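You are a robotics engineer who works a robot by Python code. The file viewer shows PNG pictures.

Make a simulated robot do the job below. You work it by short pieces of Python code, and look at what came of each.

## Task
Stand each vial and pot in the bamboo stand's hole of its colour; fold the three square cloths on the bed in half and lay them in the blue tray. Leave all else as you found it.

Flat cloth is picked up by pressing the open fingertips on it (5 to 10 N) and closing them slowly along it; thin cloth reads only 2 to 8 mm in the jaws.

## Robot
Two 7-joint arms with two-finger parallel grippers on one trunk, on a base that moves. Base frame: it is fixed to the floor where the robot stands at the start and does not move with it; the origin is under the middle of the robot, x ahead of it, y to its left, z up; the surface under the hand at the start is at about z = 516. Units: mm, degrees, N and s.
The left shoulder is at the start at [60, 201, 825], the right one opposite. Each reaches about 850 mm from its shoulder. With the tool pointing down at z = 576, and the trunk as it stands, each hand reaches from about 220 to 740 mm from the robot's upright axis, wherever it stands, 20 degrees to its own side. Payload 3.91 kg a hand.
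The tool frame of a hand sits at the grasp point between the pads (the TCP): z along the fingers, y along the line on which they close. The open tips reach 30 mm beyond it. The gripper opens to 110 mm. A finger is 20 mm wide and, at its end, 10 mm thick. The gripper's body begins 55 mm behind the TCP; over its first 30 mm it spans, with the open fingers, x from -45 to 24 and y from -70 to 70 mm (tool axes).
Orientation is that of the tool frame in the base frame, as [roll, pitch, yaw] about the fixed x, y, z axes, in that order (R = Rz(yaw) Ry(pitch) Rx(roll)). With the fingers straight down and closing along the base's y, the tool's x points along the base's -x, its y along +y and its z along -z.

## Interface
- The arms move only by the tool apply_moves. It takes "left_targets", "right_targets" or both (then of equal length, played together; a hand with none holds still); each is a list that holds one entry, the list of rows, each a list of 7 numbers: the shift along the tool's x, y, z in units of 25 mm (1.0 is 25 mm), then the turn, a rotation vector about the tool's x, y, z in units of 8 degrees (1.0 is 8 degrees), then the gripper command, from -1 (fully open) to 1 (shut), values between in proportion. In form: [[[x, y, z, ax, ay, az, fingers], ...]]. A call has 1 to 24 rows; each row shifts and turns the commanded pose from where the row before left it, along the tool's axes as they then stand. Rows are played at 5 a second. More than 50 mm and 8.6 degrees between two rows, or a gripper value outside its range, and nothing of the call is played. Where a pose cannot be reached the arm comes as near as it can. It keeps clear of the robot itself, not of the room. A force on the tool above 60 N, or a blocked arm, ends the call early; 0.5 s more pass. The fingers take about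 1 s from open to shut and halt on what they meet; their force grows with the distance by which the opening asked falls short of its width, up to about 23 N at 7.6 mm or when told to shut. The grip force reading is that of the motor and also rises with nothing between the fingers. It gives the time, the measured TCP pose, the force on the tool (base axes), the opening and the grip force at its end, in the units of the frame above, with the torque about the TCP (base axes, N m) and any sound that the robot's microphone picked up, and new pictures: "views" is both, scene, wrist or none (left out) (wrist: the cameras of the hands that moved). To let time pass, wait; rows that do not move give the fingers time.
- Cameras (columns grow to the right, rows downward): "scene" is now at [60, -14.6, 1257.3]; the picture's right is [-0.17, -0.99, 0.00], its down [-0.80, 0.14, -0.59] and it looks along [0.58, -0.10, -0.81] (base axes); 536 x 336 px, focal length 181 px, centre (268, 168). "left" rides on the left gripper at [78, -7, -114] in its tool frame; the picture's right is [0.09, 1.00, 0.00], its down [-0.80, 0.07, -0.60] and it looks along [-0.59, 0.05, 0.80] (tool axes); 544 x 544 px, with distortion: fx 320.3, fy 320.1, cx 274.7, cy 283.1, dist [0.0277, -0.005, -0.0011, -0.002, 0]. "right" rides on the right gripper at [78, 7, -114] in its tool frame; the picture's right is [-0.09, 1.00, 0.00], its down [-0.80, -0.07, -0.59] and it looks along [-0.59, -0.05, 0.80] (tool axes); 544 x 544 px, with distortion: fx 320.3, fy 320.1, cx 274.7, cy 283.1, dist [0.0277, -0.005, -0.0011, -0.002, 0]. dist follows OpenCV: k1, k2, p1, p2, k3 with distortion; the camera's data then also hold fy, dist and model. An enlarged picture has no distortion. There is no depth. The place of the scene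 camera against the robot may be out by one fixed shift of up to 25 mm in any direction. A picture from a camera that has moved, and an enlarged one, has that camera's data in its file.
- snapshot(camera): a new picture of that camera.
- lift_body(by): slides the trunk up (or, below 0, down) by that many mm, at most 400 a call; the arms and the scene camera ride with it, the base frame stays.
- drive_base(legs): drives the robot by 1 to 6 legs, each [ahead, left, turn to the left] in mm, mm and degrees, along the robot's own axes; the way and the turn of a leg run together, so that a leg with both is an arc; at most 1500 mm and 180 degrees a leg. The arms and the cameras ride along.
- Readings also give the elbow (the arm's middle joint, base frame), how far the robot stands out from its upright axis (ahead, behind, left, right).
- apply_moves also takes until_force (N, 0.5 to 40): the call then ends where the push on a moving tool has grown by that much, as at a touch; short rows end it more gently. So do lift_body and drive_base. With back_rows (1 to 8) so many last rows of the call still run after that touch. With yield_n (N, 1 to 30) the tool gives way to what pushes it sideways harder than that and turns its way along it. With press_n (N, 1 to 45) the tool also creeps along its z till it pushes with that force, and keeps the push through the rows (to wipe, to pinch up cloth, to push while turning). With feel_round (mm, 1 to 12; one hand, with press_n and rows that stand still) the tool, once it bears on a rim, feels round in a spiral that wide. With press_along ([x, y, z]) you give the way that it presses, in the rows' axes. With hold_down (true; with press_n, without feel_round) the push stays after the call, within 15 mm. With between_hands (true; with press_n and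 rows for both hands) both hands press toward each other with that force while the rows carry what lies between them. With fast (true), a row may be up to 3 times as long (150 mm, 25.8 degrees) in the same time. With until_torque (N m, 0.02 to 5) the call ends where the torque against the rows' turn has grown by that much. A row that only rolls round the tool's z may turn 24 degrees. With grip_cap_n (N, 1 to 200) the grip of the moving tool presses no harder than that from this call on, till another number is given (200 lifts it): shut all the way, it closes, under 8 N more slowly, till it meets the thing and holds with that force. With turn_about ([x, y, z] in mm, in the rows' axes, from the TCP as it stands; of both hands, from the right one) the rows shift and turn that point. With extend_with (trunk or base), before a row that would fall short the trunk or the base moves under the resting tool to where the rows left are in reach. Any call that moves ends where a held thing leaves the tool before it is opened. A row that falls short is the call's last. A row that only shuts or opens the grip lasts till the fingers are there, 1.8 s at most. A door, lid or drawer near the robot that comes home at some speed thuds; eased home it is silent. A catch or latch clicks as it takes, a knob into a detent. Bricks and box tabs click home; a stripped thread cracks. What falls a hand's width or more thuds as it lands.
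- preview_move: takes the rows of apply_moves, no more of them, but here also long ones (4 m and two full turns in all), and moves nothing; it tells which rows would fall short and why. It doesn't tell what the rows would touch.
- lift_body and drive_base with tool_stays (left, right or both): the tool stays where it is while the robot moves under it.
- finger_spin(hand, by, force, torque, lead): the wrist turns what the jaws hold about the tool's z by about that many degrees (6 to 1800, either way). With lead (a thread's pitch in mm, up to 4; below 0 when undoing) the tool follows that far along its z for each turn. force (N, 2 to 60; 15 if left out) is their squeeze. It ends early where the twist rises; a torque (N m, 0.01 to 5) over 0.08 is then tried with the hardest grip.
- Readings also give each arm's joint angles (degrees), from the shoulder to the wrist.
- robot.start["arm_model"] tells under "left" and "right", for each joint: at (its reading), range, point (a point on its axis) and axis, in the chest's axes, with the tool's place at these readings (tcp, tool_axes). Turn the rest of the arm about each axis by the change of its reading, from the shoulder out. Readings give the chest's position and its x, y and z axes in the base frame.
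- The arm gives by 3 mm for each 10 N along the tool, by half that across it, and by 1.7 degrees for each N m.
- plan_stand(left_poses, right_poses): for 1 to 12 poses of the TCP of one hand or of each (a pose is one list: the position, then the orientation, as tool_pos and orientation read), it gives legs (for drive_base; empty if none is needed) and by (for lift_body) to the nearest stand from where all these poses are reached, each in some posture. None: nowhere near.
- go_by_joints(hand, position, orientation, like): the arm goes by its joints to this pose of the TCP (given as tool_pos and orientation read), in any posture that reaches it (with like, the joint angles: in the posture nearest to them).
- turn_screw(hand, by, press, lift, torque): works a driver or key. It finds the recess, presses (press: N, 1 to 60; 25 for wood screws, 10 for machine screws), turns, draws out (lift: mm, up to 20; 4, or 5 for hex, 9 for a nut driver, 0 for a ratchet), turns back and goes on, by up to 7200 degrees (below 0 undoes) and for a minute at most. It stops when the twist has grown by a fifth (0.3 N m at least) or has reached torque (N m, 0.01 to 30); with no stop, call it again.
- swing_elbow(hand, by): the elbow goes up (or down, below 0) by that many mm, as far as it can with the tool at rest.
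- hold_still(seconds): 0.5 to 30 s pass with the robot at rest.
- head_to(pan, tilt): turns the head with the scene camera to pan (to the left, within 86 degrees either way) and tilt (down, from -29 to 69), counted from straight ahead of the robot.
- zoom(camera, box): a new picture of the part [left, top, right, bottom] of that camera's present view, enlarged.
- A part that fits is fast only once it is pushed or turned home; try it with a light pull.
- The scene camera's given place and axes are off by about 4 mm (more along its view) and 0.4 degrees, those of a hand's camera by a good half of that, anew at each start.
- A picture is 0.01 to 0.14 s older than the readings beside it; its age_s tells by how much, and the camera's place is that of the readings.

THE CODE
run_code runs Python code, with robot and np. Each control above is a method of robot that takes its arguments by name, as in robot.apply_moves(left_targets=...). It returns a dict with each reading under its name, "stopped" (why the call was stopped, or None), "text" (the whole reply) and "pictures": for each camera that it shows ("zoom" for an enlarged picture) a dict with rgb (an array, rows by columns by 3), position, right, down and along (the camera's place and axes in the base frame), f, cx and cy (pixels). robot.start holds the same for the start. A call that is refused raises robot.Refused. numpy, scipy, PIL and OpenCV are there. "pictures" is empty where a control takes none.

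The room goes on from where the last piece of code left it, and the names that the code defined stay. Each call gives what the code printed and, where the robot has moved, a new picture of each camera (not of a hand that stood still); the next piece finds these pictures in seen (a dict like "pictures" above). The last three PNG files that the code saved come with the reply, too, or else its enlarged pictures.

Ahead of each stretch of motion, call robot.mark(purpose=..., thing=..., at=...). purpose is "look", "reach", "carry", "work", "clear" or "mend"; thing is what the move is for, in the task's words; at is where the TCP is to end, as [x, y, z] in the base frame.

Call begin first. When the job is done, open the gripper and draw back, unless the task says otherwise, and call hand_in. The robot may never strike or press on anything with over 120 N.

Request:
begin()

```text
The code runs in /workdir/runs/start0.
time_s: 0.0
left_tool_pos: [481.2, 292.1, 785.8]
left_orientation: [180.0, -0.1, -180.0]
left_ft_force: [0.0, 0.0, 0.0]
left_torque: [0.0, 0.0, 0.0]
left_width: 110.0
left_grasp_force: 0.0
left_joint angles: [-0.9, 23.4, -6.4, 90.0, -19.1, 66.2, 2.8]
left_elbow: [194.0, 306.0, 1118.0]
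right_tool_pos: [509.4, -137.4, 685.4]
right_orientation: [180.0, 0.0, 180.0]
right_ft_force: [0.0, 0.0, 0.0]
right_torque: [0.0, 0.0, 0.0]
right_width: 110.0
right_grasp_force: 0.0
right_joint angles: [-7.6, 41.9, 4.3, 90.8, -28.1, 54.6, 28.7]
right_elbow: [284.0, -260.0, 1072.0]
trunk travel left (down, up): [-269.0, 321.0]
robot x, y, heading: [-0.9, -1.6, 0.0]
stands out: [560.0, 290.0, 370.0, 330.0]
chest position: [1.8, 0.3, 825.2]
chest axes: [[1.0, 0.0, -0.0022], [0.0, 1.0, -0.0003], [0.0022, 0.0003, 1.0]]
head pan, tilt: [-9.7, 54.0]
at 0 s; pictures: scene, right, left
```

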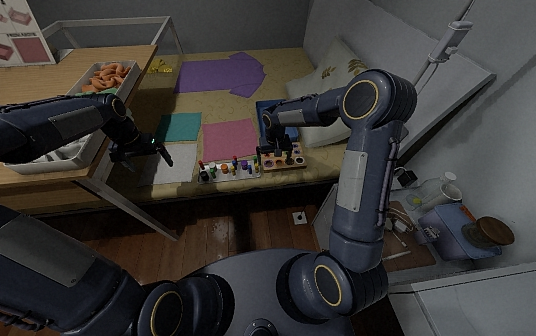

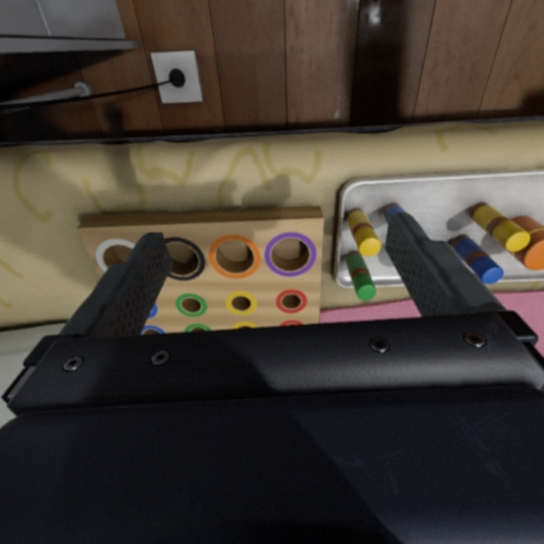

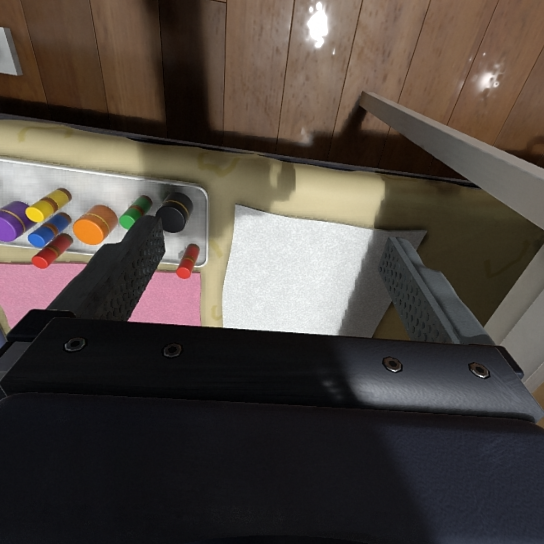

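```python
import numpy as np, cv2
from PIL import Image
print(robot.start.keys())
print(robot.start['arm_model'])
for k,v in robot.start['pictures'].items():
    print(k, {kk:(vv if kk!='rgb' else vv.shape) for kk,vv in v.items()})
z1=robot.zoom(camera='scene', box=[130,90,330,215])
z2=robot.zoom(camera='scene', box=[185,135,315,195])
z3=robot.zoom(camera='scene', box=[0,0,268,168])
print(z1['text'])
print({kk:(vv if kk!='rgb' else vv.shape) for kk,vv in z1['pictures']['zoom'].items()})
```

```text
dict_keys(['stopped', 'text', 'time_s', 'left_tool_pos', 'left_orientation', 'left_ft_force', 'left_torque', 'left_width', 'left_grasp_force', 'left_joint angles', 'left_elbow', 'right_tool_pos', 'right_orientation', 'right_ft_force', 'right_torque', 'right_width', 'right_grasp_force', 'right_joint angles', 'right_elbow', 'trunk travel left (down, up)', 'robot x, y, heading', 'stands out', 'chest position', 'chest axes', 'head pan, tilt', 'pictures', 'arm_model'])
{'left': {'at': [-0.93, 23.35, -6.36, 89.96, -19.13, 66.2, 2.75], 'range': [[-129.0, 129.0], [-84.0, 118.0], [-147.0, 147.0], [2.0, 152.0], [-164.0, 164.0], [-115.0, 115.0], [-172.0, 172.0]], 'point': [[58.5, 146.0, -150.8], [58.2, 201.1, 0.4], [98.2, 232.4, 88.2], [191.6, 305.4, 293.0], [282.9, 301.0, 253.0], [477.1, 291.5, 168.0], [477.3, 291.5, 98.0]], 'axis': [[-0.002, 0.3426, 0.9395], [0.0169, 0.9394, -0.3425], [-0.3945, -0.3085, -0.8656], [-0.085, 0.9502, -0.2999], [-0.9152, 0.0446, 0.4005], [0.0488, 0.9988, 0.0004], [-0.0034, -0.0002, 1.0]], 'slides': [False, False, False, False, False, False, False], 'tcp': [477.8, 291.6, -37.0], 'tool_axes': [[-1.0, 0.0008, -0.0034], [0.0008, 1.0, 0.0002], [0.0034, 0.0002, -1.0]]}, 'right': {'at': [-7.55, 41.95, 4.26, 90.78, -28.07, 54.65, 28.67], 'range': [[-129.0, 129.0],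 [-84.0, 118.0], [-147.0, 147.0], [2.0, 152.0], [-164.0, 164.0], [-115.0, 115.0], [-172.0, 172.0]], 'point': [[58.5, -146.4, -150.9], [58.2, -201.7, 0.3], [125.2, -219.2, 74.3], [281.7, -260.1, 247.1], [353.3, -220.9, 189.6], [505.6, -137.8, 67.5], [505.9, -137.8, -2.5]], 'axis': [[0.002, 0.3432, -0.9393], [-0.1322, 0.9311, 0.3399], [0.6611, -0.1728, 0.7302], [-0.1867, 0.9047, 0.383], [0.7177, 0.3918, -0.5757], [-0.4804, 0.877, -0.002], [0.0041, 0.0, -1.0]], 'slides': [False, False, False, False, False, False, False], 'tcp': [506.4, -137.8, -137.5], 'tool_axes': [[-1.0, -0.0008, -0.0041], [-0.0008, 1.0, 0.0], [0.0041, 0.0, -1.0]]}}
scene {'position': array([  60. ,  -14.6, 1257.3]), 'right': array([-1.689e-01, -9.856e-01,  7.000e-04]), 'down': array([-0.7989,  0.1365, -0.5857]), 'along': array([ 0.5772, -0.0995, -0.8105]), 'f': 181.3, 'cx': 268.0, 'cy': 168.0, 'age_s': 0.088, 'rgb': (336, 536, 3)}
right {'position': array([ 431.3, -130.7,  800. ]), 'right': array([8.680e-02, 9.962e-01, 1.000e-04]), 'down': array([ 0.8007, -0.0698,  0.595 ]), 'along': array([ 0.5928, -0.0516, -0.8037]), 'f': 320.3, 'cx': 274.7, 'cy': 283.1, 'fy': 320.1, 'dist': array([ 0.0277, -0.005 , -0.0011, -0.002 ,  0.    ]), 'model': 'radial', 'age_s': 0.104, 'rgb': (544, 544, 3)}
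left {'position': array([403.1, 285.4, 899.9]), 'right': array([-8.750e-02,  9.962e-01,  3.000e-04]), 'down': array([0.8012, 0.0703, 0.5942]), 'along': array([ 0.592 ,  0.0522, -0.8043]), 'f': 320.3, 'cx': 274.7, 'cy': 283.1, 'fy': 320.1, 'dist': array([ 0.0277, -0.005 , -0.0011, -0.002 ,  0.    ]), 'model': 'radial', 'age_s': 0.095, 'rgb': (544, 544, 3)}
2.68 times; it has an f, cx and cy of its own
{'position': array([  60. ,  -14.6, 1257.3]), 'right': array([-1.689e-01, -9.856e-01,  7.000e-04]), 'down': array([-0.7989,  0.1365, -0.5857]), 'along': array([ 0.5772, -0.0995, -0.8105]), 'f': 486.0, 'cx': 369.8, 'cy': 209.5, 'age_s': 0.088, 'rgb': (336, 536, 3)}
at 0 s; pictures: 002_zoom.png, 003_zoom.png, 004_zoom.png
```

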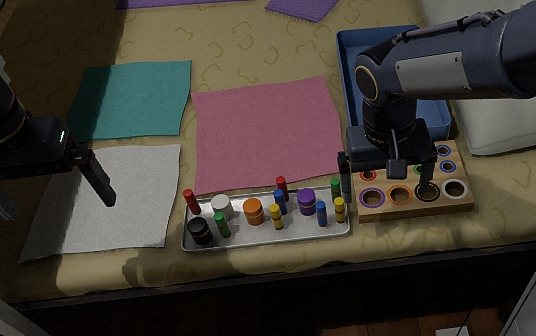

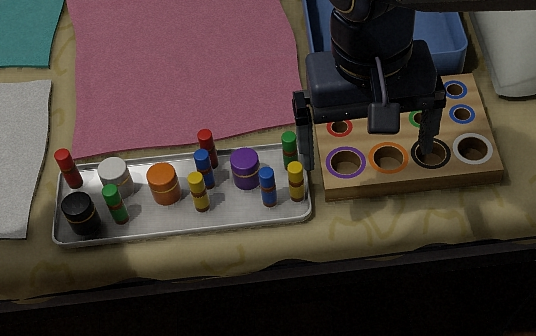

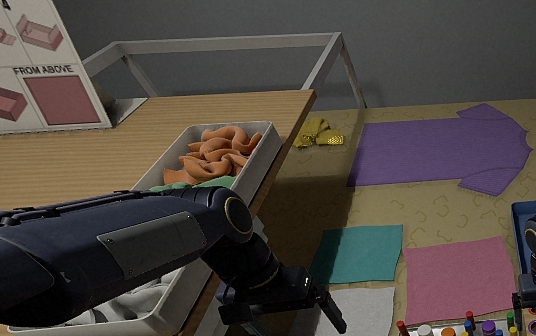

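```python
import numpy as np, cv2, pickle
from PIL import Image
def zoom(cam, box):
    return robot.zoom(camera=cam, box=[int(b) for b in box])['pictures']['zoom']
def save(pic, name, scale=2, gamma=1.0):
    im = pic['rgb'] if isinstance(pic,dict) else pic
    im = np.asarray(im).astype(np.float32)/255
    im = (im**(1/gamma)*255).clip(0,255).astype(np.uint8)
    im = cv2.resize(im, None, fx=scale, fy=scale, interpolation=cv2.INTER_CUBIC)
    Image.fromarray(im).save(name)
S0=robot.start['pictures']
Z={}
Z['trayL']=zoom('scene',[190,146,262,191])
Z['trayR']=zoom('scene',[240,138,312,183])
Z['sheet']=zoom('scene',[0,0,110,70])
save(Z['trayL'],'a.png',2,1.4); save(Z['trayR'],'b.png',2,1.4); save(Z['sheet'],'c.png',2,1.2)
for k in Z: print(k,Z[k]['f'],Z[k]['cx'],Z[k]['cy'],Z[k]['rgb'].shape)
```

```text
trayL 1350.0 580.7 164.3 (336, 536, 3)
trayR 1350.0 208.4 223.8 (336, 536, 3)
sheet 870.5 1286.4 806.4 (336, 536, 3)
at 0 s; pictures: a.png, b.png, c.png
```

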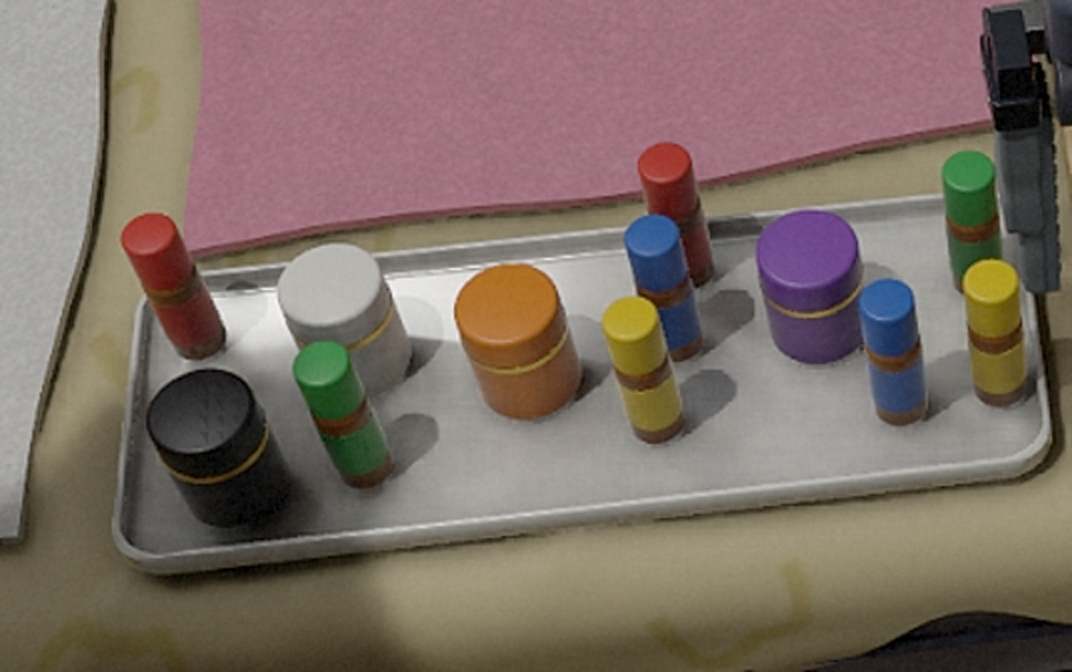

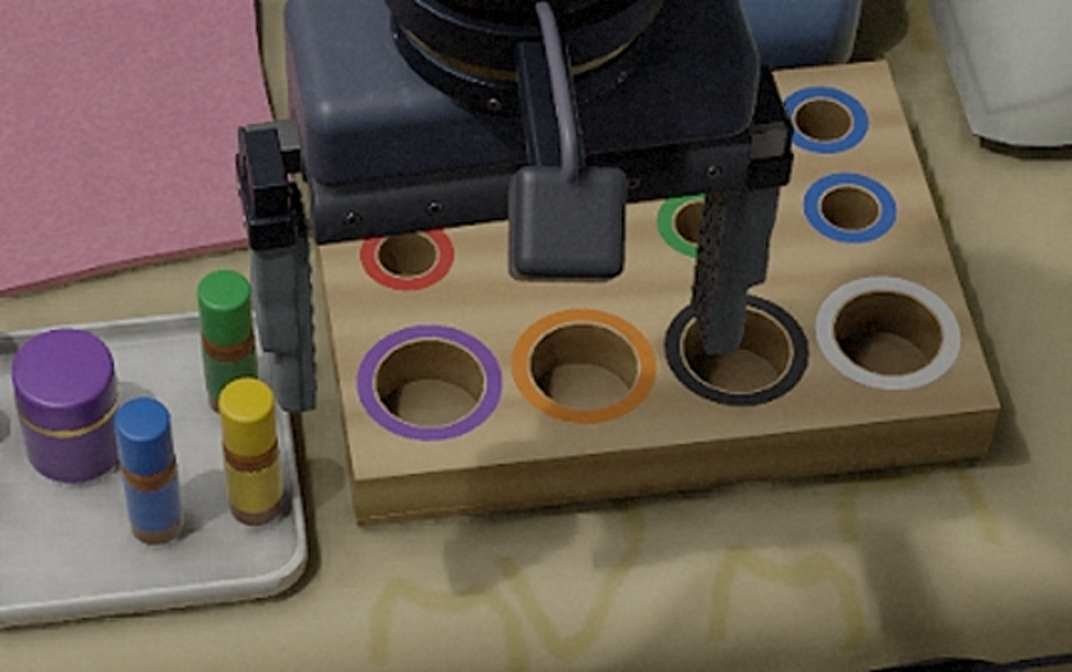

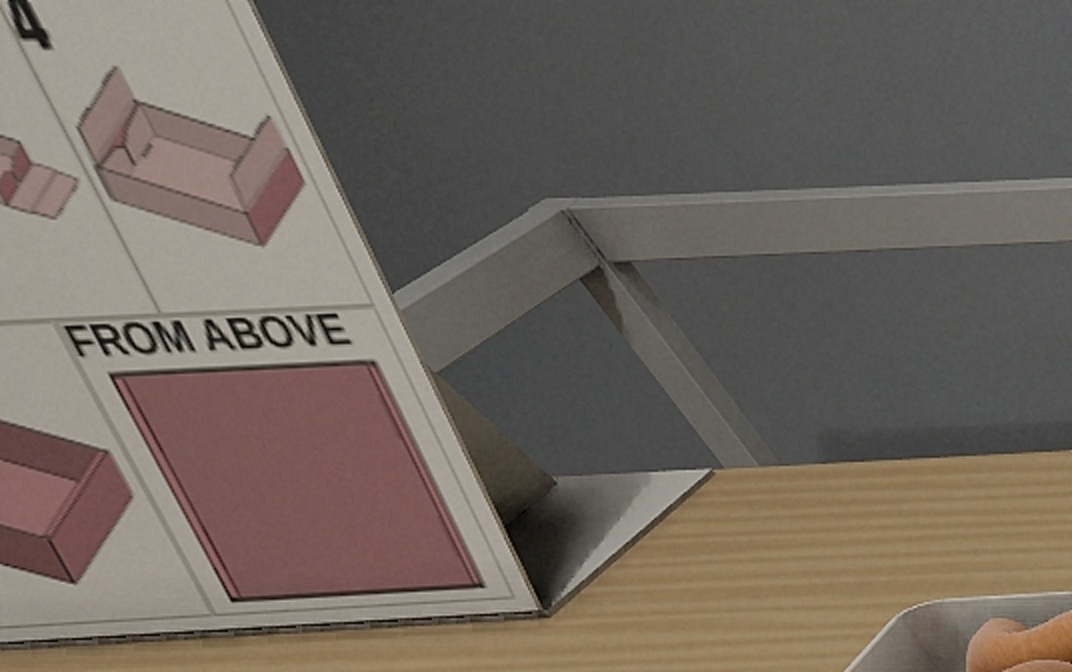

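```python
Z['R_stand']=zoom('right',[70,130,350,410])
Z['R_tray']=zoom('right',[324,130,544,350])
Z['L_tray']=zoom('left',[0,120,220,340])
save(Z['R_stand'],'a.png',2,1.2); save(Z['R_tray'],'b.png',2,1.2); save(Z['L_tray'],'c.png',2,1.2)
for k in Z: print(k,Z[k]['f'],Z[k]['cx'],Z[k]['cy'],Z[k]['rgb'].shape, Z[k]['position'], Z[k]['along'])
```

```text
trayL 1350.0 580.7 164.3 (336, 536, 3) [  60.   -14.6 1257.3] [ 0.5772 -0.0995 -0.8105]
trayR 1350.0 208.4 223.8 (336, 536, 3) [  60.   -14.6 1257.3] [ 0.5772 -0.0995 -0.8105]
sheet 870.5 1286.4 806.4 (336, 536, 3) [  60.   -14.6 1257.3] [ 0.5772 -0.0995 -0.8105]
R_stand 625.6 395.5 296.6 (544, 544, 3) [ 431.3 -130.7  800. ] [ 0.5928 -0.0516 -0.8037]
R_tray 795.8 -119.7 377.6 (544, 544, 3) [ 431.3 -130.7  800. ] [ 0.5928 -0.0516 -0.8037]
L_tray 797.6 673.7 402.2 (544, 544, 3) [403.1 285.4 899.9] [ 0.592   0.0522 -0.8043]
at 0 s; pictures: a.png, b.png, c.png
```

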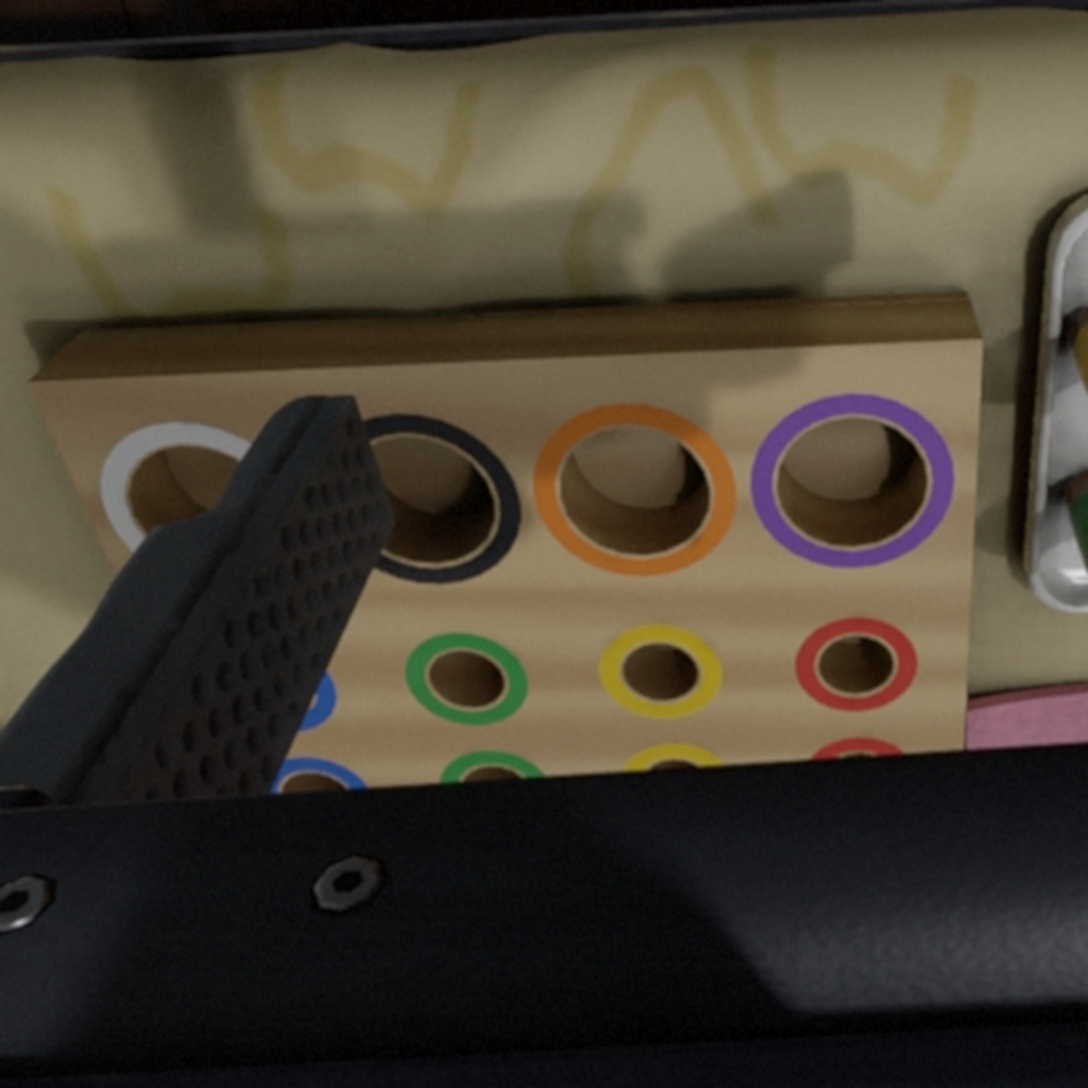

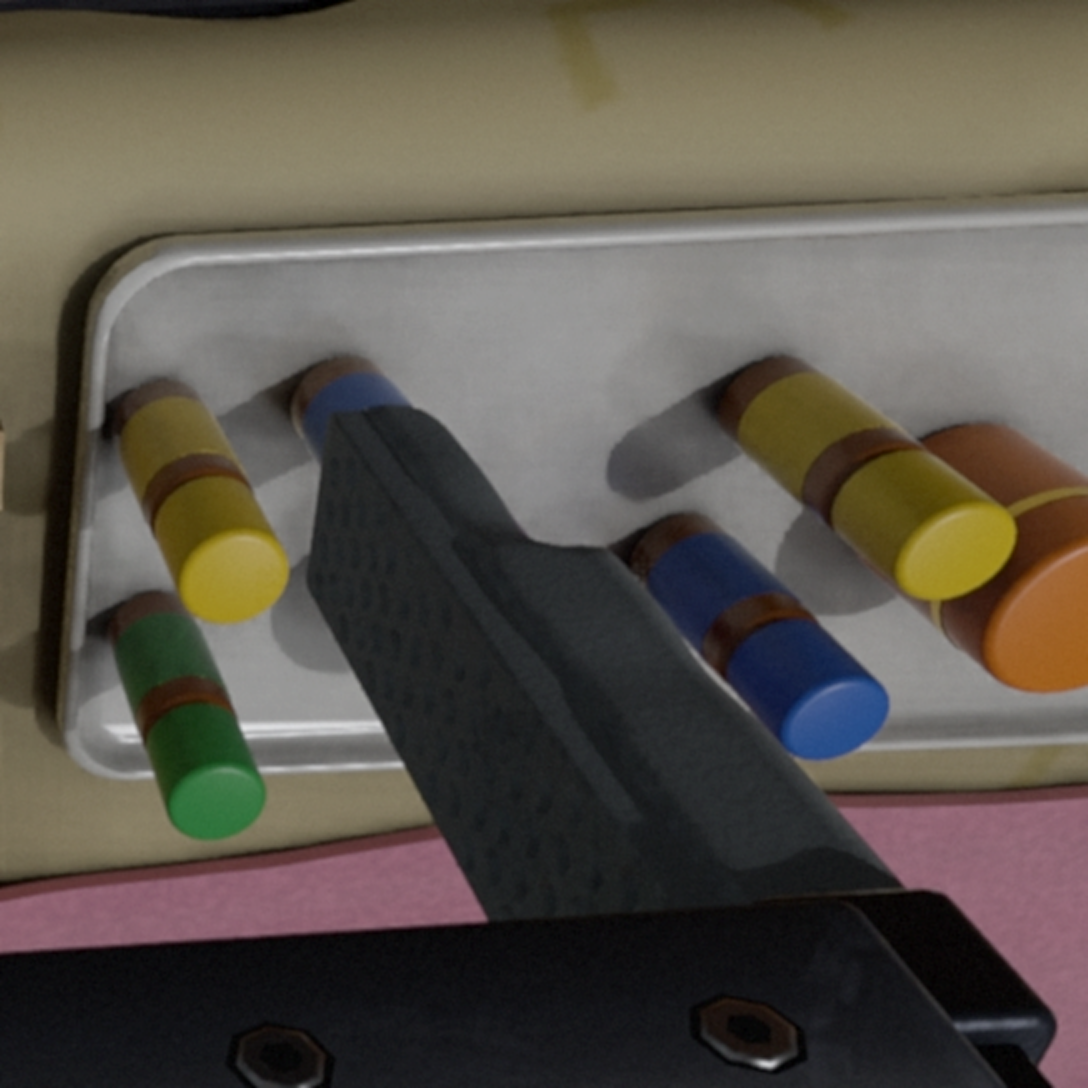

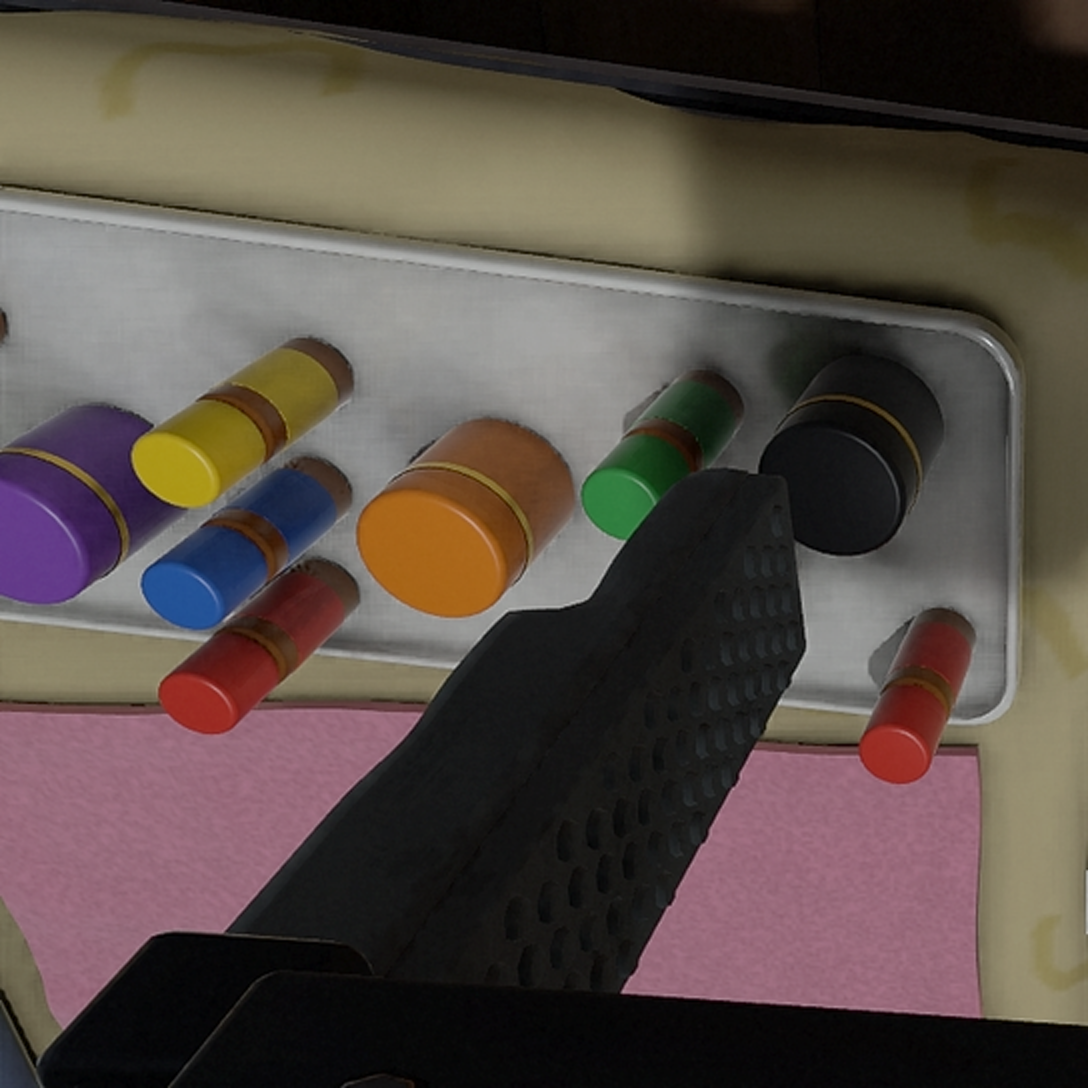

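```python
from scipy.optimize import least_squares
from scipy.spatial.transform import Rotation as Rot
def camR(p):
    R=np.array([p['right'],p['down'],p['along']],float)
    U,_,Vt=np.linalg.svd(R); return U@Vt
def ray(p,u,v):
    if 'dist' in p and p.get('dist') is not None:
        K=np.array([[p['f'],0,p['cx']],[0,p.get('fy',p['f']),p['cy']],[0,0,1]])
        x,y=cv2.undistortPoints(np.array([[[u,v]]],float),K,np.array(p['dist'],float))[0,0]
    else:
        x=(u-p['cx'])/p['f']; y=(v-p['cy'])/p['f']
    d=camR(p).T@np.array([x,y,1.]); return np.array(p['position'],float), d/np.linalg.norm(d)
def proj(p,X):
    X=np.atleast_2d(np.array(X,float))
    c=(X-np.array(p['position']))@camR(p).T
    if 'dist' in p and p.get('dist') is not None:
        K=np.array([[p['f'],0,p['cx']],[0,p.get('fy',p['f']),p['cy']],[0,0,1]])
        return cv2.projectPoints(c.reshape(-1,1,3),np.zeros(3),np.zeros(3),K,np.array(p['dist'],float))[0][:,0]
    return np.stack([c[:,0]/c[:,2]*p['f']+p['cx'],c[:,1]/c[:,2]*p['f']+p['cy']],1)
def onz(p,u,v,z):
    o,d=ray(p,u,v); return o+d*(z-o[2])/d[2]
def tri(obs):
    A=np.zeros((3,3));b=np.zeros(3);rs=[]
    for p,u,v in obs:
        o,d=ray(p,u,v);M=np.eye(3)-np.outer(d,d);A+=M;b+=M@o;rs.append((o,M))
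    X=np.linalg.solve(A,b); return X,[np.linalg.norm(M@(X-o)) for o,M in rs]
obs={
'red1':{'trayL':(151,237),'L_tray':(895,752)},
'black':{'trayL':(200,410),'L_tray':(830,492)},
'green1':{'trayL':(323,365),'L_tray':(618,502)},
'orange':{'trayL':(507,306),'L_tray':(428,550)},
'yellow1':{'trayL':(630,321),'L_tray':(174,468),'R_tray':(956,550)},
'blue1':{'trayL':(654,239),'L_tray':(182,594),'R_tray':(836,717)},
'red2':{'trayL':(665,165),'L_tray':(198,704)},
'yellow2':{'trayL':(991,283),'R_tray':(233,576)},
'green2':{'trayL':(968,174),'R_tray':(215,800)},
'h_purple':{'trayR':(429,382),'R_stand':(852,480)},
'h_orange':{'trayR':(584,366),'R_stand':(634,489)},
'h_redN':{'trayR':(407,256),'R_stand':(856,664)},
'standNL':{'trayR':(353,478),'R_stand':(981,339)},
'standNR':{'trayR':(998,407),'R_stand':(31,380)},
'standNLb':{'trayR':(358,523),'R_stand':(968,292)},
}
np.set_printoptions(precision=1,suppress=True)
for k in ['yellow1','blue1']:
    print(k,tri([(Z[c],u/2,v/2) for c,(u,v) in obs[k].items() if c!='trayL']))
for k in obs: print(k,tri([(Z[c],u/2,v/2) for c,(u,v) in obs[k].items()]))
def adj(p,t,r):
    q=dict(p); R=camR(p)@Rot.from_rotvec(np.radians(r)).as_matrix().T
    q['right'],q['down'],q['along']=R; q['position']=np.array(p['position'])+t; return q
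names=list(obs)
def cams(x):
    C={}
    for c in Z:
        i=0 if c in('trayL','trayR','sheet') else (1 if c[0]=='R' else 2)
        C[c]=adj(Z[c],x[6*i:6*i+3],x[6*i+3:6*i+6])
    return C
def res(x):
    C=cams(x);r=[]
    for j,k in enumerate(names):
        for c,(u,v) in obs[k].items():
            r+=list((proj(C[c],x[18+3*j:21+3*j])[0]-np.array([u,v])/2)/0.7)
    r+=list(x[0:3]/14)+list(x[3:6]/0.3)+list(x[6:9]/1.5)+list(x[9:12]/0.2)+list(x[12:15]/1.5)+list(x[15:18]/0.2)
    vz=[x[18+3*j+2] for j,k in enumerate(names) if k[-1] in '12']
    r+=list((np.array(vz)-np.mean(vz))/0.5)
    hz=[x[18+3*j+2] for j,k in enumerate(names) if k[:2]=='h_' or k in('standNL','standNR')]
    r+=list((np.array(hz)-np.mean(hz))/0.3)
    return np.array(r)
x0=np.concatenate([np.zeros(18)]+[tri([(Z[c],u/2,v/2) for c,(u,v) in obs[k].items()])[0] for k in names])
s=least_squares(res,x0); np.set_printoptions(precision=2)
print(s.cost,s.x[:18].reshape(3,6))
for j,k in enumerate(names): print(k,s.x[18+3*j:21+3*j])
BA0=s.x.copy()
```

```text
yellow1 (array([570.6,  46. , 579.6]), [np.float64(0.35472217032785797), np.float64(0.3547221703277742)])
blue1 (array([602.1,  37.3, 579.7]), [np.float64(0.44698325260253974), np.float64(0.44698325260254074)])
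red1 (array([611.2, 203.2, 606.8]), [np.float64(1.6498373466040128), np.float64(1.6498373466041225)])
black (array([556.4, 190.8, 590.4]), [np.float64(2.3118910355530105), np.float64(2.3118910355531574)])
green1 (array([556.4, 151.6, 603.5]), [np.float64(1.7391778875808452), np.float64(1.739177887580878)])
orange (array([581.2, 100.3, 586.8]), [np.float64(0.9997908138458489), np.float64(0.99979081384585)])
yellow1 (array([570.3,  53.5, 581.5]), [np.float64(10.426981903812113), np.float64(5.306223637452698), np.float64(7.205075515063695)])
blue1 (array([601.6,  44.4, 581.5]), [np.float64(10.260904827720964), np.float64(5.04853855516082), np.float64(7.0616855663913976)])
red2 (array([617.2,  47.6, 600.6]), [np.float64(0.6764143803617854), np.float64(0.6764143803617255)])
yellow2 (array([597.4, -51.7, 534.7]), [np.float64(4.566416803692256), np.float64(4.566416803692182)])
green2 (array([658.1, -49.3, 523.3]), [np.float64(1.3667579971623405), np.float64(1.366757997162461)])
h_purple (array([ 635.4, -124.3,  478.2]), [np.float64(8.030243858722514), np.float64(8.030243858722404)])
h_orange (array([ 555.9, -162.4,  592.9]), [np.float64(9.598514042399843), np.float64(9.598514042399783)])
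h_redN (array([ 769.4, -132.7,  396.2]), [np.float64(0.8828520740278077), np.float64(0.8828520740276143)])
standNL (array([579.8, -88.5, 504.4]), [np.float64(8.15830890169869), np.float64(8.158308901698465)])
standNR (array([ 522.1, -277.1,  591.2]), [np.float64(2.541201334473981), np.float64(2.5412013344741533)])
standNLb (array([574. , -89.4, 486.4]), [np.float64(8.12539846696246), np.float64(8.12539846696244)])
8.974920966335869 [[ -8.11 -19.17   3.77   0.23  -0.1   -0.27]
 [  0.33   0.24   0.28  -0.13  -0.02   0.03]
 [ -0.24  -0.02  -0.32  -0.07   0.08   0.03]]
red1 [631.25 194.91 579.75]
black [570.62 181.74 565.21]
green1 [569.76 140.02 580.02]
orange [594.52  86.23 564.37]
yellow1 [570.36  45.71 579.65]
blue1 [601.82  36.87 579.71]
red2 [631.92  30.77 579.83]
yellow2 [565.35 -67.14 579.8 ]
green2 [610.89 -66.14 579.71]
h_purple [ 588.43 -129.98  544.67]
h_orange [ 586.33 -182.21  544.65]
h_redN [ 644.82 -132.2   544.65]
standNL [554.46 -99.27 544.63]
standNR [ 545.98 -313.48  544.61]
standNLb [553.38 -99.7  520.76]
at 0 s; pictures: none, as the robot has not moved
```

```python
def fix(p,cam):
    # apply estimated camera correction
    if cam=='scene': return adj(p,BA0[0:3],BA0[3:6])
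    if cam=='right': return p
    return p
def rect(p,z,x0,x1,y0,y1,s=4,grid=20,gamma=1.3,lab=True):
    # top view: up=+x, left=+y
    W=int((y1-y0)*s);H=int((x1-x0)*s)
    yy,xx=np.meshgrid(y1-(np.arange(W)+.5)/s,x1-(np.arange(H)+.5)/s)
    P=np.stack([xx.ravel(),yy.ravel(),np.full(xx.size,z)],1)
    c=(P-np.array(p['position']))@camR(p).T
    x=c[:,0]/c[:,2];y=c[:,1]/c[:,2]
    if p.get('dist') is not None:
        k1,k2,p1,p2,k3=p['dist'];r2=x*x+y*y;f=1+k1*r2+k2*r2*r2
        x,y=x*f+2*p1*x*y+p2*(r2+2*x*x),y*f+p1*(r2+2*y*y)+2*p2*x*y
    u=x*p['f']+p['cx']-.5;v=y*p.get('fy',p['f'])+p['cy']-.5
    u[c[:,2]<0]=-10
    im=cv2.remap(np.asarray(p['rgb']),u.reshape(H,W).astype(np.float32),v.reshape(H,W).astype(np.float32),cv2.INTER_CUBIC)
    im=((im/255.)**(1/gamma)*255).astype(np.uint8)
    if grid:
        ov=im.copy()
        for gx in np.arange(np.ceil(x0/grid)*grid,x1,grid):
            r=int((x1-gx)*s);cv2.line(ov,(0,r),(W,r),(255,255,255),1)
        for gy in np.arange(np.ceil(y0/grid)*grid,y1,grid):
            cc=int((y1-gy)*s);cv2.line(ov,(cc,0),(cc,H),(255,255,255),1)
        im=cv2.addWeighted(ov,.3,im,.7,0)
        for gx in np.arange(np.ceil(x0/grid)*grid,x1,grid):
            r=int((x1-gx)*s);cv2.putText(im,str(int(gx)),(2,r-2),0,.4,(0,255,255),1)
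        for gy in np.arange(np.ceil(y0/grid)*grid,y1,grid):
            cc=int((y1-gy)*s);cv2.putText(im,str(int(gy)),(cc+2,12),0,.4,(0,255,255),1)
    return im
def sv(im,n): Image.fromarray(im).save(n)
Z['wide']=zoom('scene',[130,85,330,210])
sv(rect(fix(Z['wide'],'scene'),518,480,1050,-400,520,s=1.5,grid=50),'a.png')
sv(rect(fix(Z['trayR'],'scene'),544.6,530,730,-330,-80,s=5),'b.png')
sv(rect(fix(Z['R_stand'],'right'),544.6,530,730,-330,-80,s=5),'c.png')
```

```text
at 0 s; pictures: a.png, b.png, c.png
```

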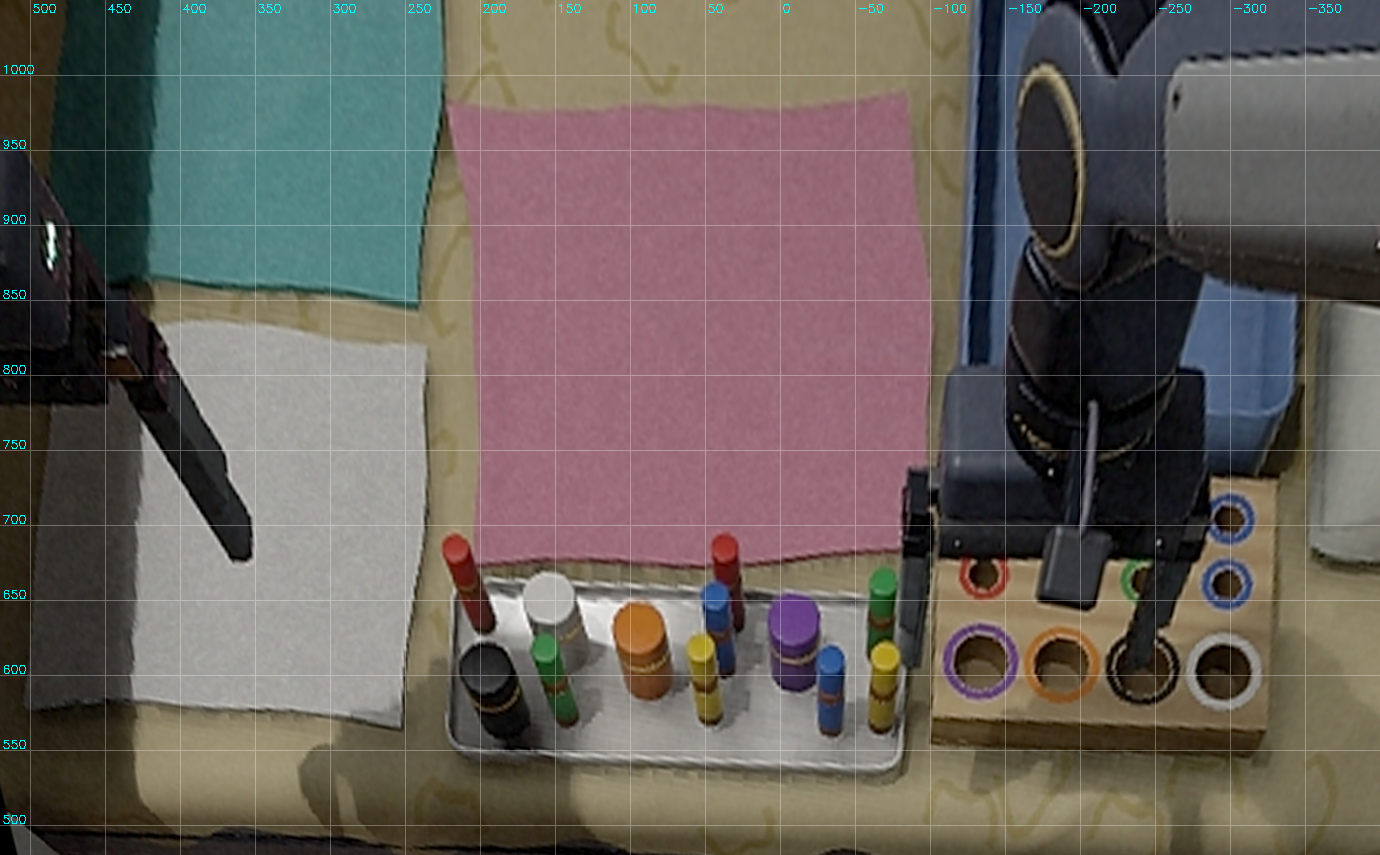

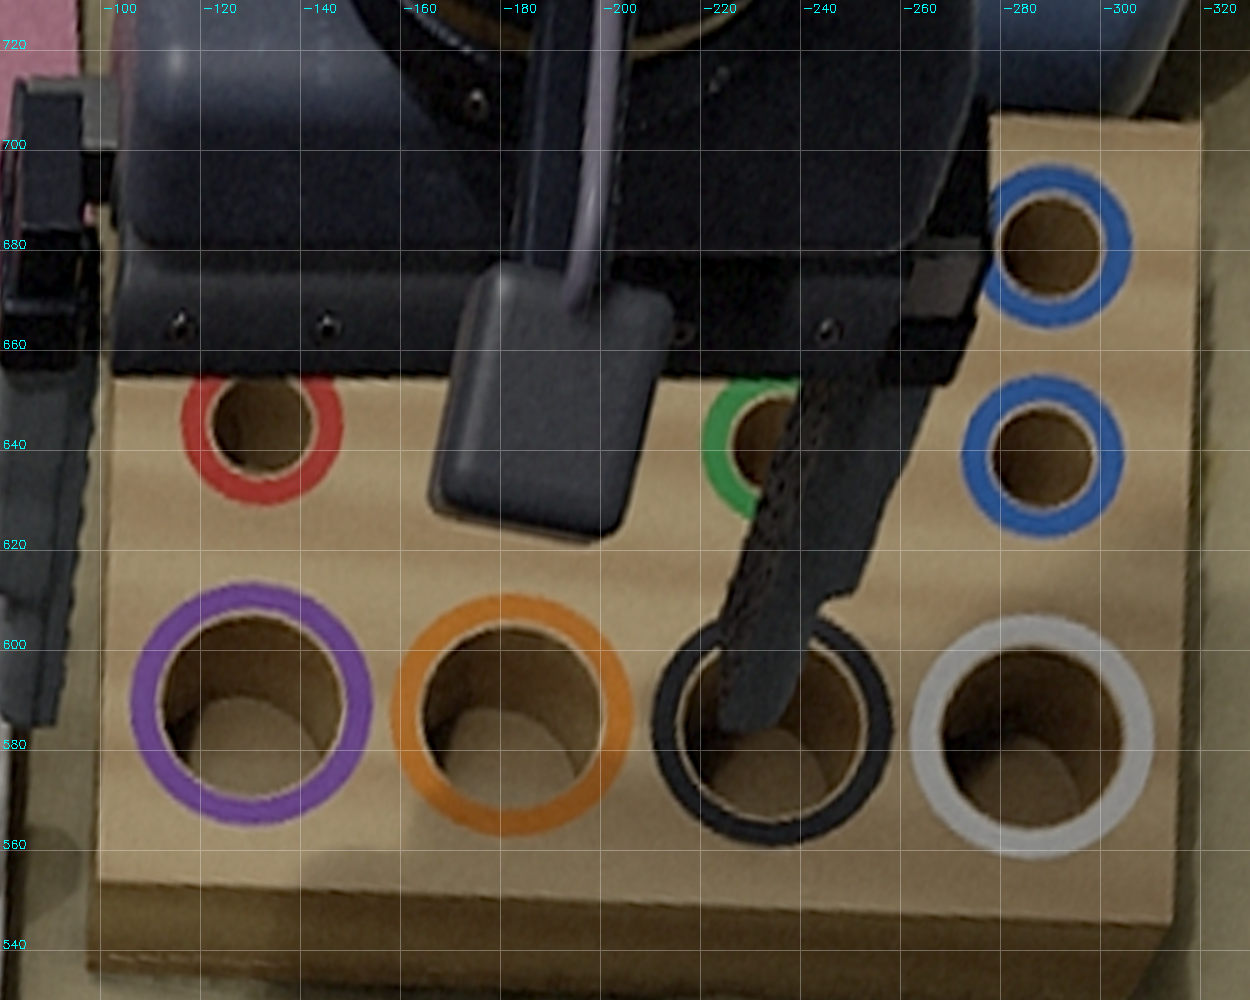

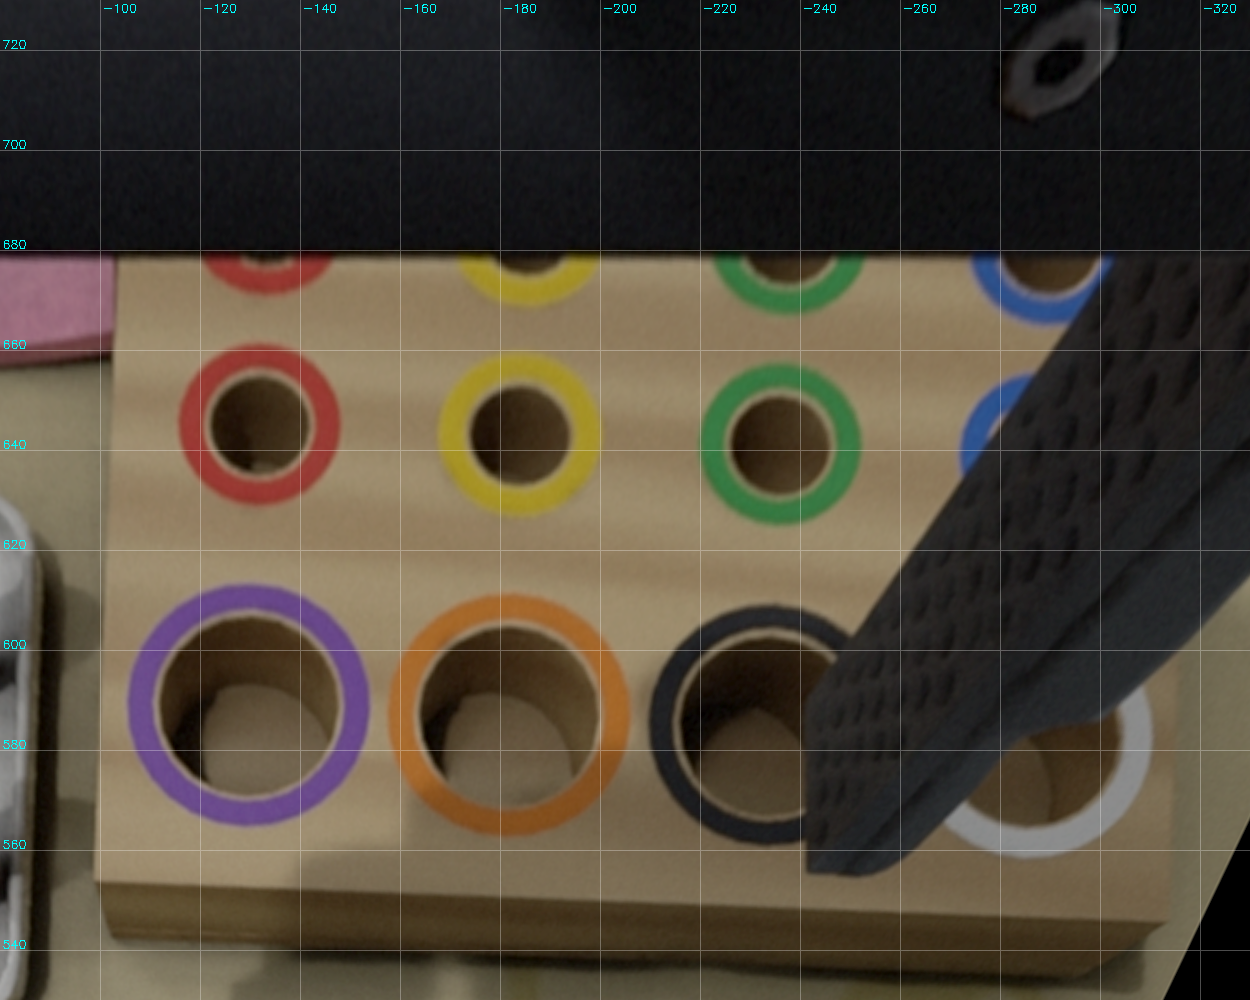

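```python
Z['leg']=zoom('scene',[50,130,230,250])
Z['side']=zoom('scene',[270,150,536,320])
Z['L_leg']=zoom('left',[284,60,544,420])
save(Z['leg'],'a.png',2,1.8); save(Z['side'],'b.png',2,1.8); save(Z['L_leg'],'c.png',2,1.5)
print(Z['L_leg']['rgb'].shape)
```

```text
(544, 544, 3)
at 0 s; pictures: a.png, b.png, c.png
```

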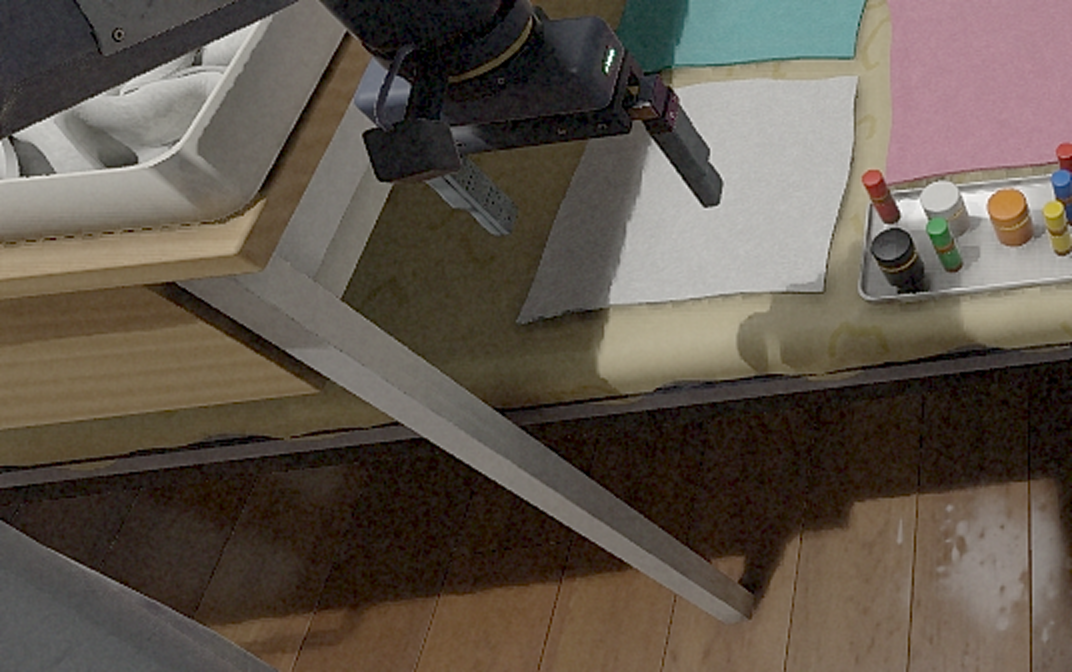

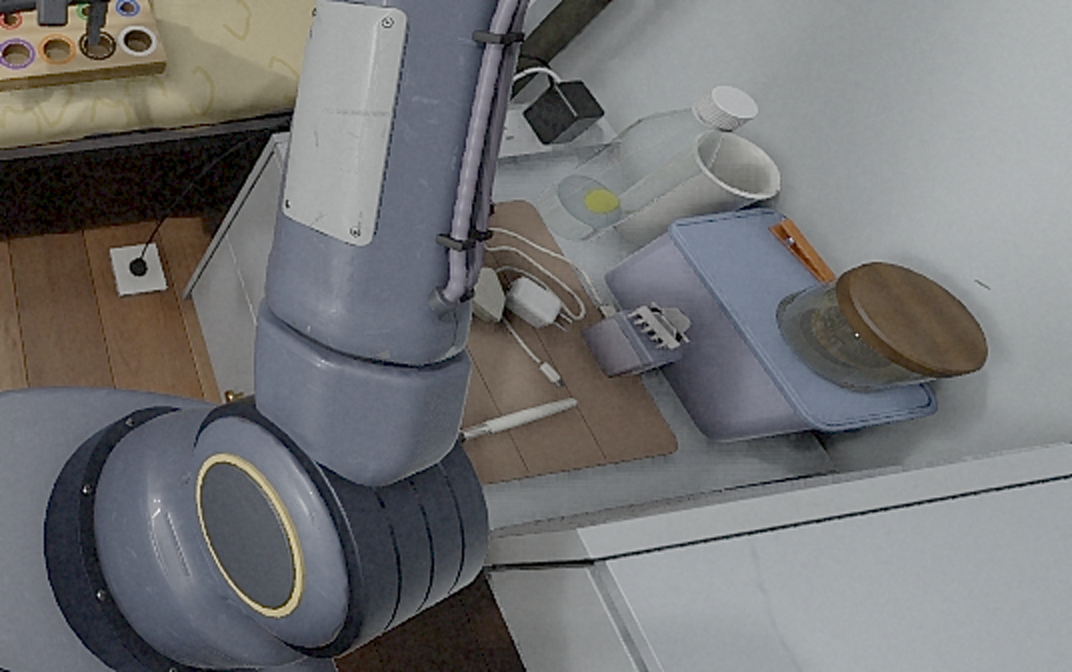

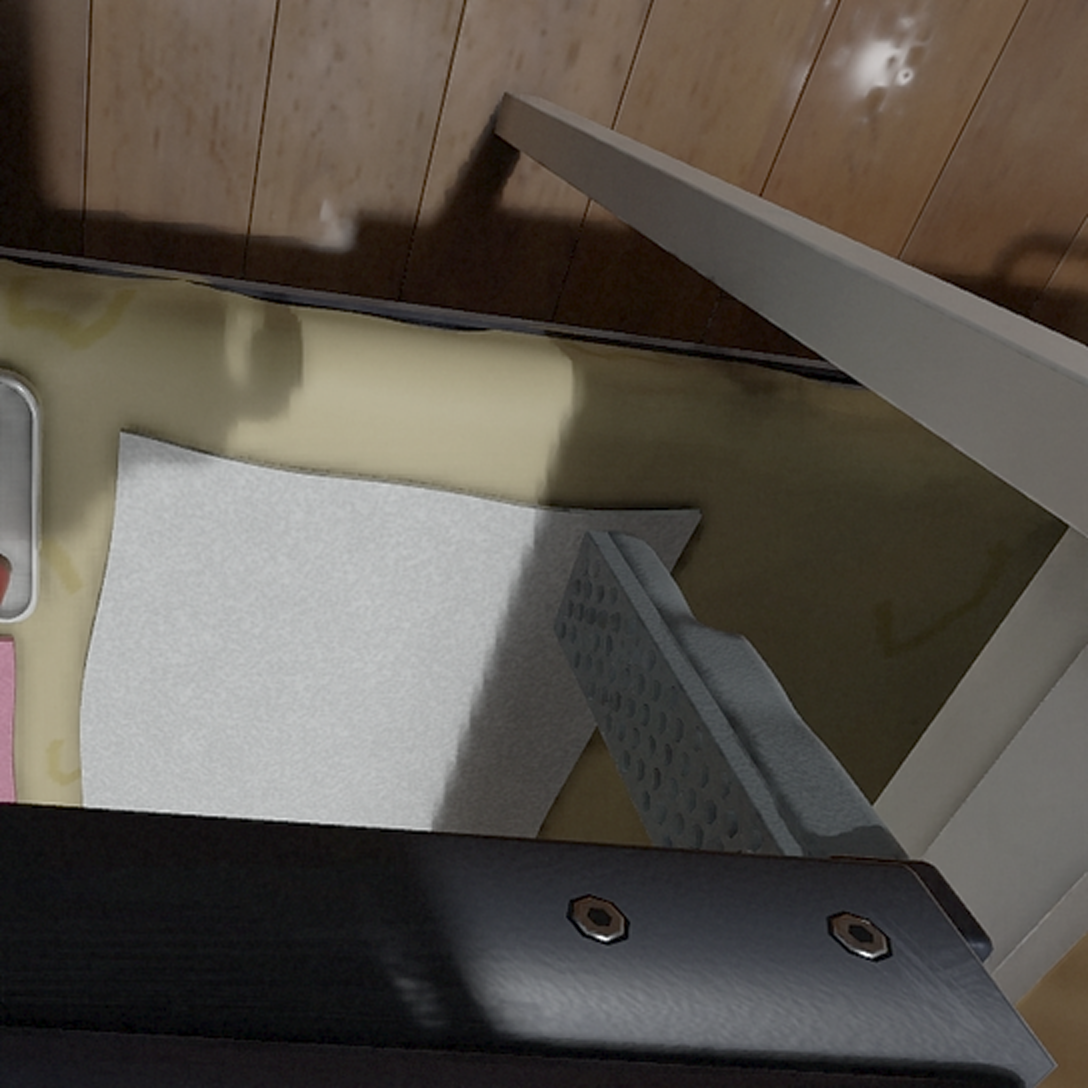

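```python
np.set_printoptions(precision=1)
L=fix(Z['leg'],'scene'); SD=fix(Z['side'],'scene'); SC=fix(S0['scene'],'scene')
print('foot',onz(L,752/2,615/2,0),onz(L,728/2,623/2,0),onz(L,752/2,594/2,0), onz(Z['L_leg'],505/2,93/2,0),onz(Z['L_leg'],495/2,134/2,0),onz(Z['L_leg'],527/2,97/2,0))
print('tri leg/apron', tri([(L,342/2,301/2),(Z['L_leg'],1068/2,526/2)]))
print('white corners', tri([(L,516/2,323/2),(Z['L_leg'],700/2,510/2)]), tri([(L,823/2,291/2),(Z['L_leg'],121/2,430/2)]))
for z in (780,800,820,850,880,900):
    print(z,'table corner top',onz(L,240/2,250/2,z),'bottom',onz(L,262/2,270/2,z-25),'far',onz(SC,157,45,z), 'legtop',onz(L,262/2,270/2,z-25))
print('cabinet foot',onz(SD,185/2,298/2,0),'top corner',[onz(SD,277/2,135/2,z) for z in (450,500,550,600)])
print('socket',onz(SD,138/2,268/2,0))
print('bed frame', tri([(L,600/2,412/2),(Z['L_leg'],560/2,320/2)]), [onz(L,600/2,414/2,z) for z in (350,400,450)],[onz(Z['L_leg'],560/2,320/2,z) for z in (350,400,450)])
Z['tealz']=zoom('scene',[140,100,240,162])
Z['bluez']=zoom('scene',[235,90,335,152])
sv(rect(fix(Z['tealz'],'scene'),519,780,1180,180,560,s=2.5,grid=50,gamma=1.6),'a.png')
save(Z['bluez'],'b.png',2,1.4)
```

```text
foot [473.7 503.2   0. ] [469.2 530.3   0. ] [498.9 505.9   0. ] [476.3 504.    0. ] [505.3 503.    0. ] [477.4 522.2   0. ]
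tri leg/apron (array([501.8, 505. , 679.7]), [np.float64(0.7947191617408952), np.float64(0.794719161740883)])
white corners (array([579.4, 502.7, 518. ]), [np.float64(1.7722752145885412), np.float64(1.7722752145886427)]) (array([564. , 251.1, 521. ]), [np.float64(0.3414338444174334), np.float64(0.341433844417515)])
780 table corner top [471.5 482.4 780. ] bottom [475.4 490.5 755. ] far [1490.2  444.1  780. ] legtop [475.4 490.5 755. ]
800 table corner top [454.  460.9 800. ] bottom [458.7 469.8 775. ] far [1430.4  424.3  800. ] legtop [458.7 469.8 775. ]
820 table corner top [436.6 439.5 820. ] bottom [441.9 449.1 795. ] far [1370.6  404.4  820. ] legtop [441.9 449.1 795. ]
850 table corner top [410.4 407.3 850. ] bottom [416.8 418.  825. ] far [1280.9  374.6  850. ] legtop [416.8 418.  825. ]
880 table corner top [384.2 375.1 880. ] bottom [391.7 386.9 855. ] far [1191.2  344.8  880. ] legtop [391.7 386.9 855. ]
900 table corner top [366.8 353.6 900. ] bottom [375.  366.2 875. ] far [1131.4  324.9  900. ] legtop [375.  366.2 875. ]
cabinet foot [ 411.5 -401.8    0. ] top corner [array([ 468.2, -456.1,  450. ]), array([ 442.5, -430.1,  500. ]), array([ 416.8, -404.1,  550. ]), array([ 391.2, -378. ,  600. ])]
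socket [ 478.8 -335.1    0. ]
bed frame (array([514.1, 441.1, 470.1]), [np.float64(8.380947282509979), np.float64(8.380947282509766)]) [array([576.3, 520.7, 350. ]), array([547.5, 490.2, 400. ]), array([518.8, 459.8, 450. ])] [array([551.8, 476.2, 350. ]), array([538.2, 458.8, 400. ]), array([524.7, 441.5, 450. ])]
at 0 s; pictures: a.png, b.png
```

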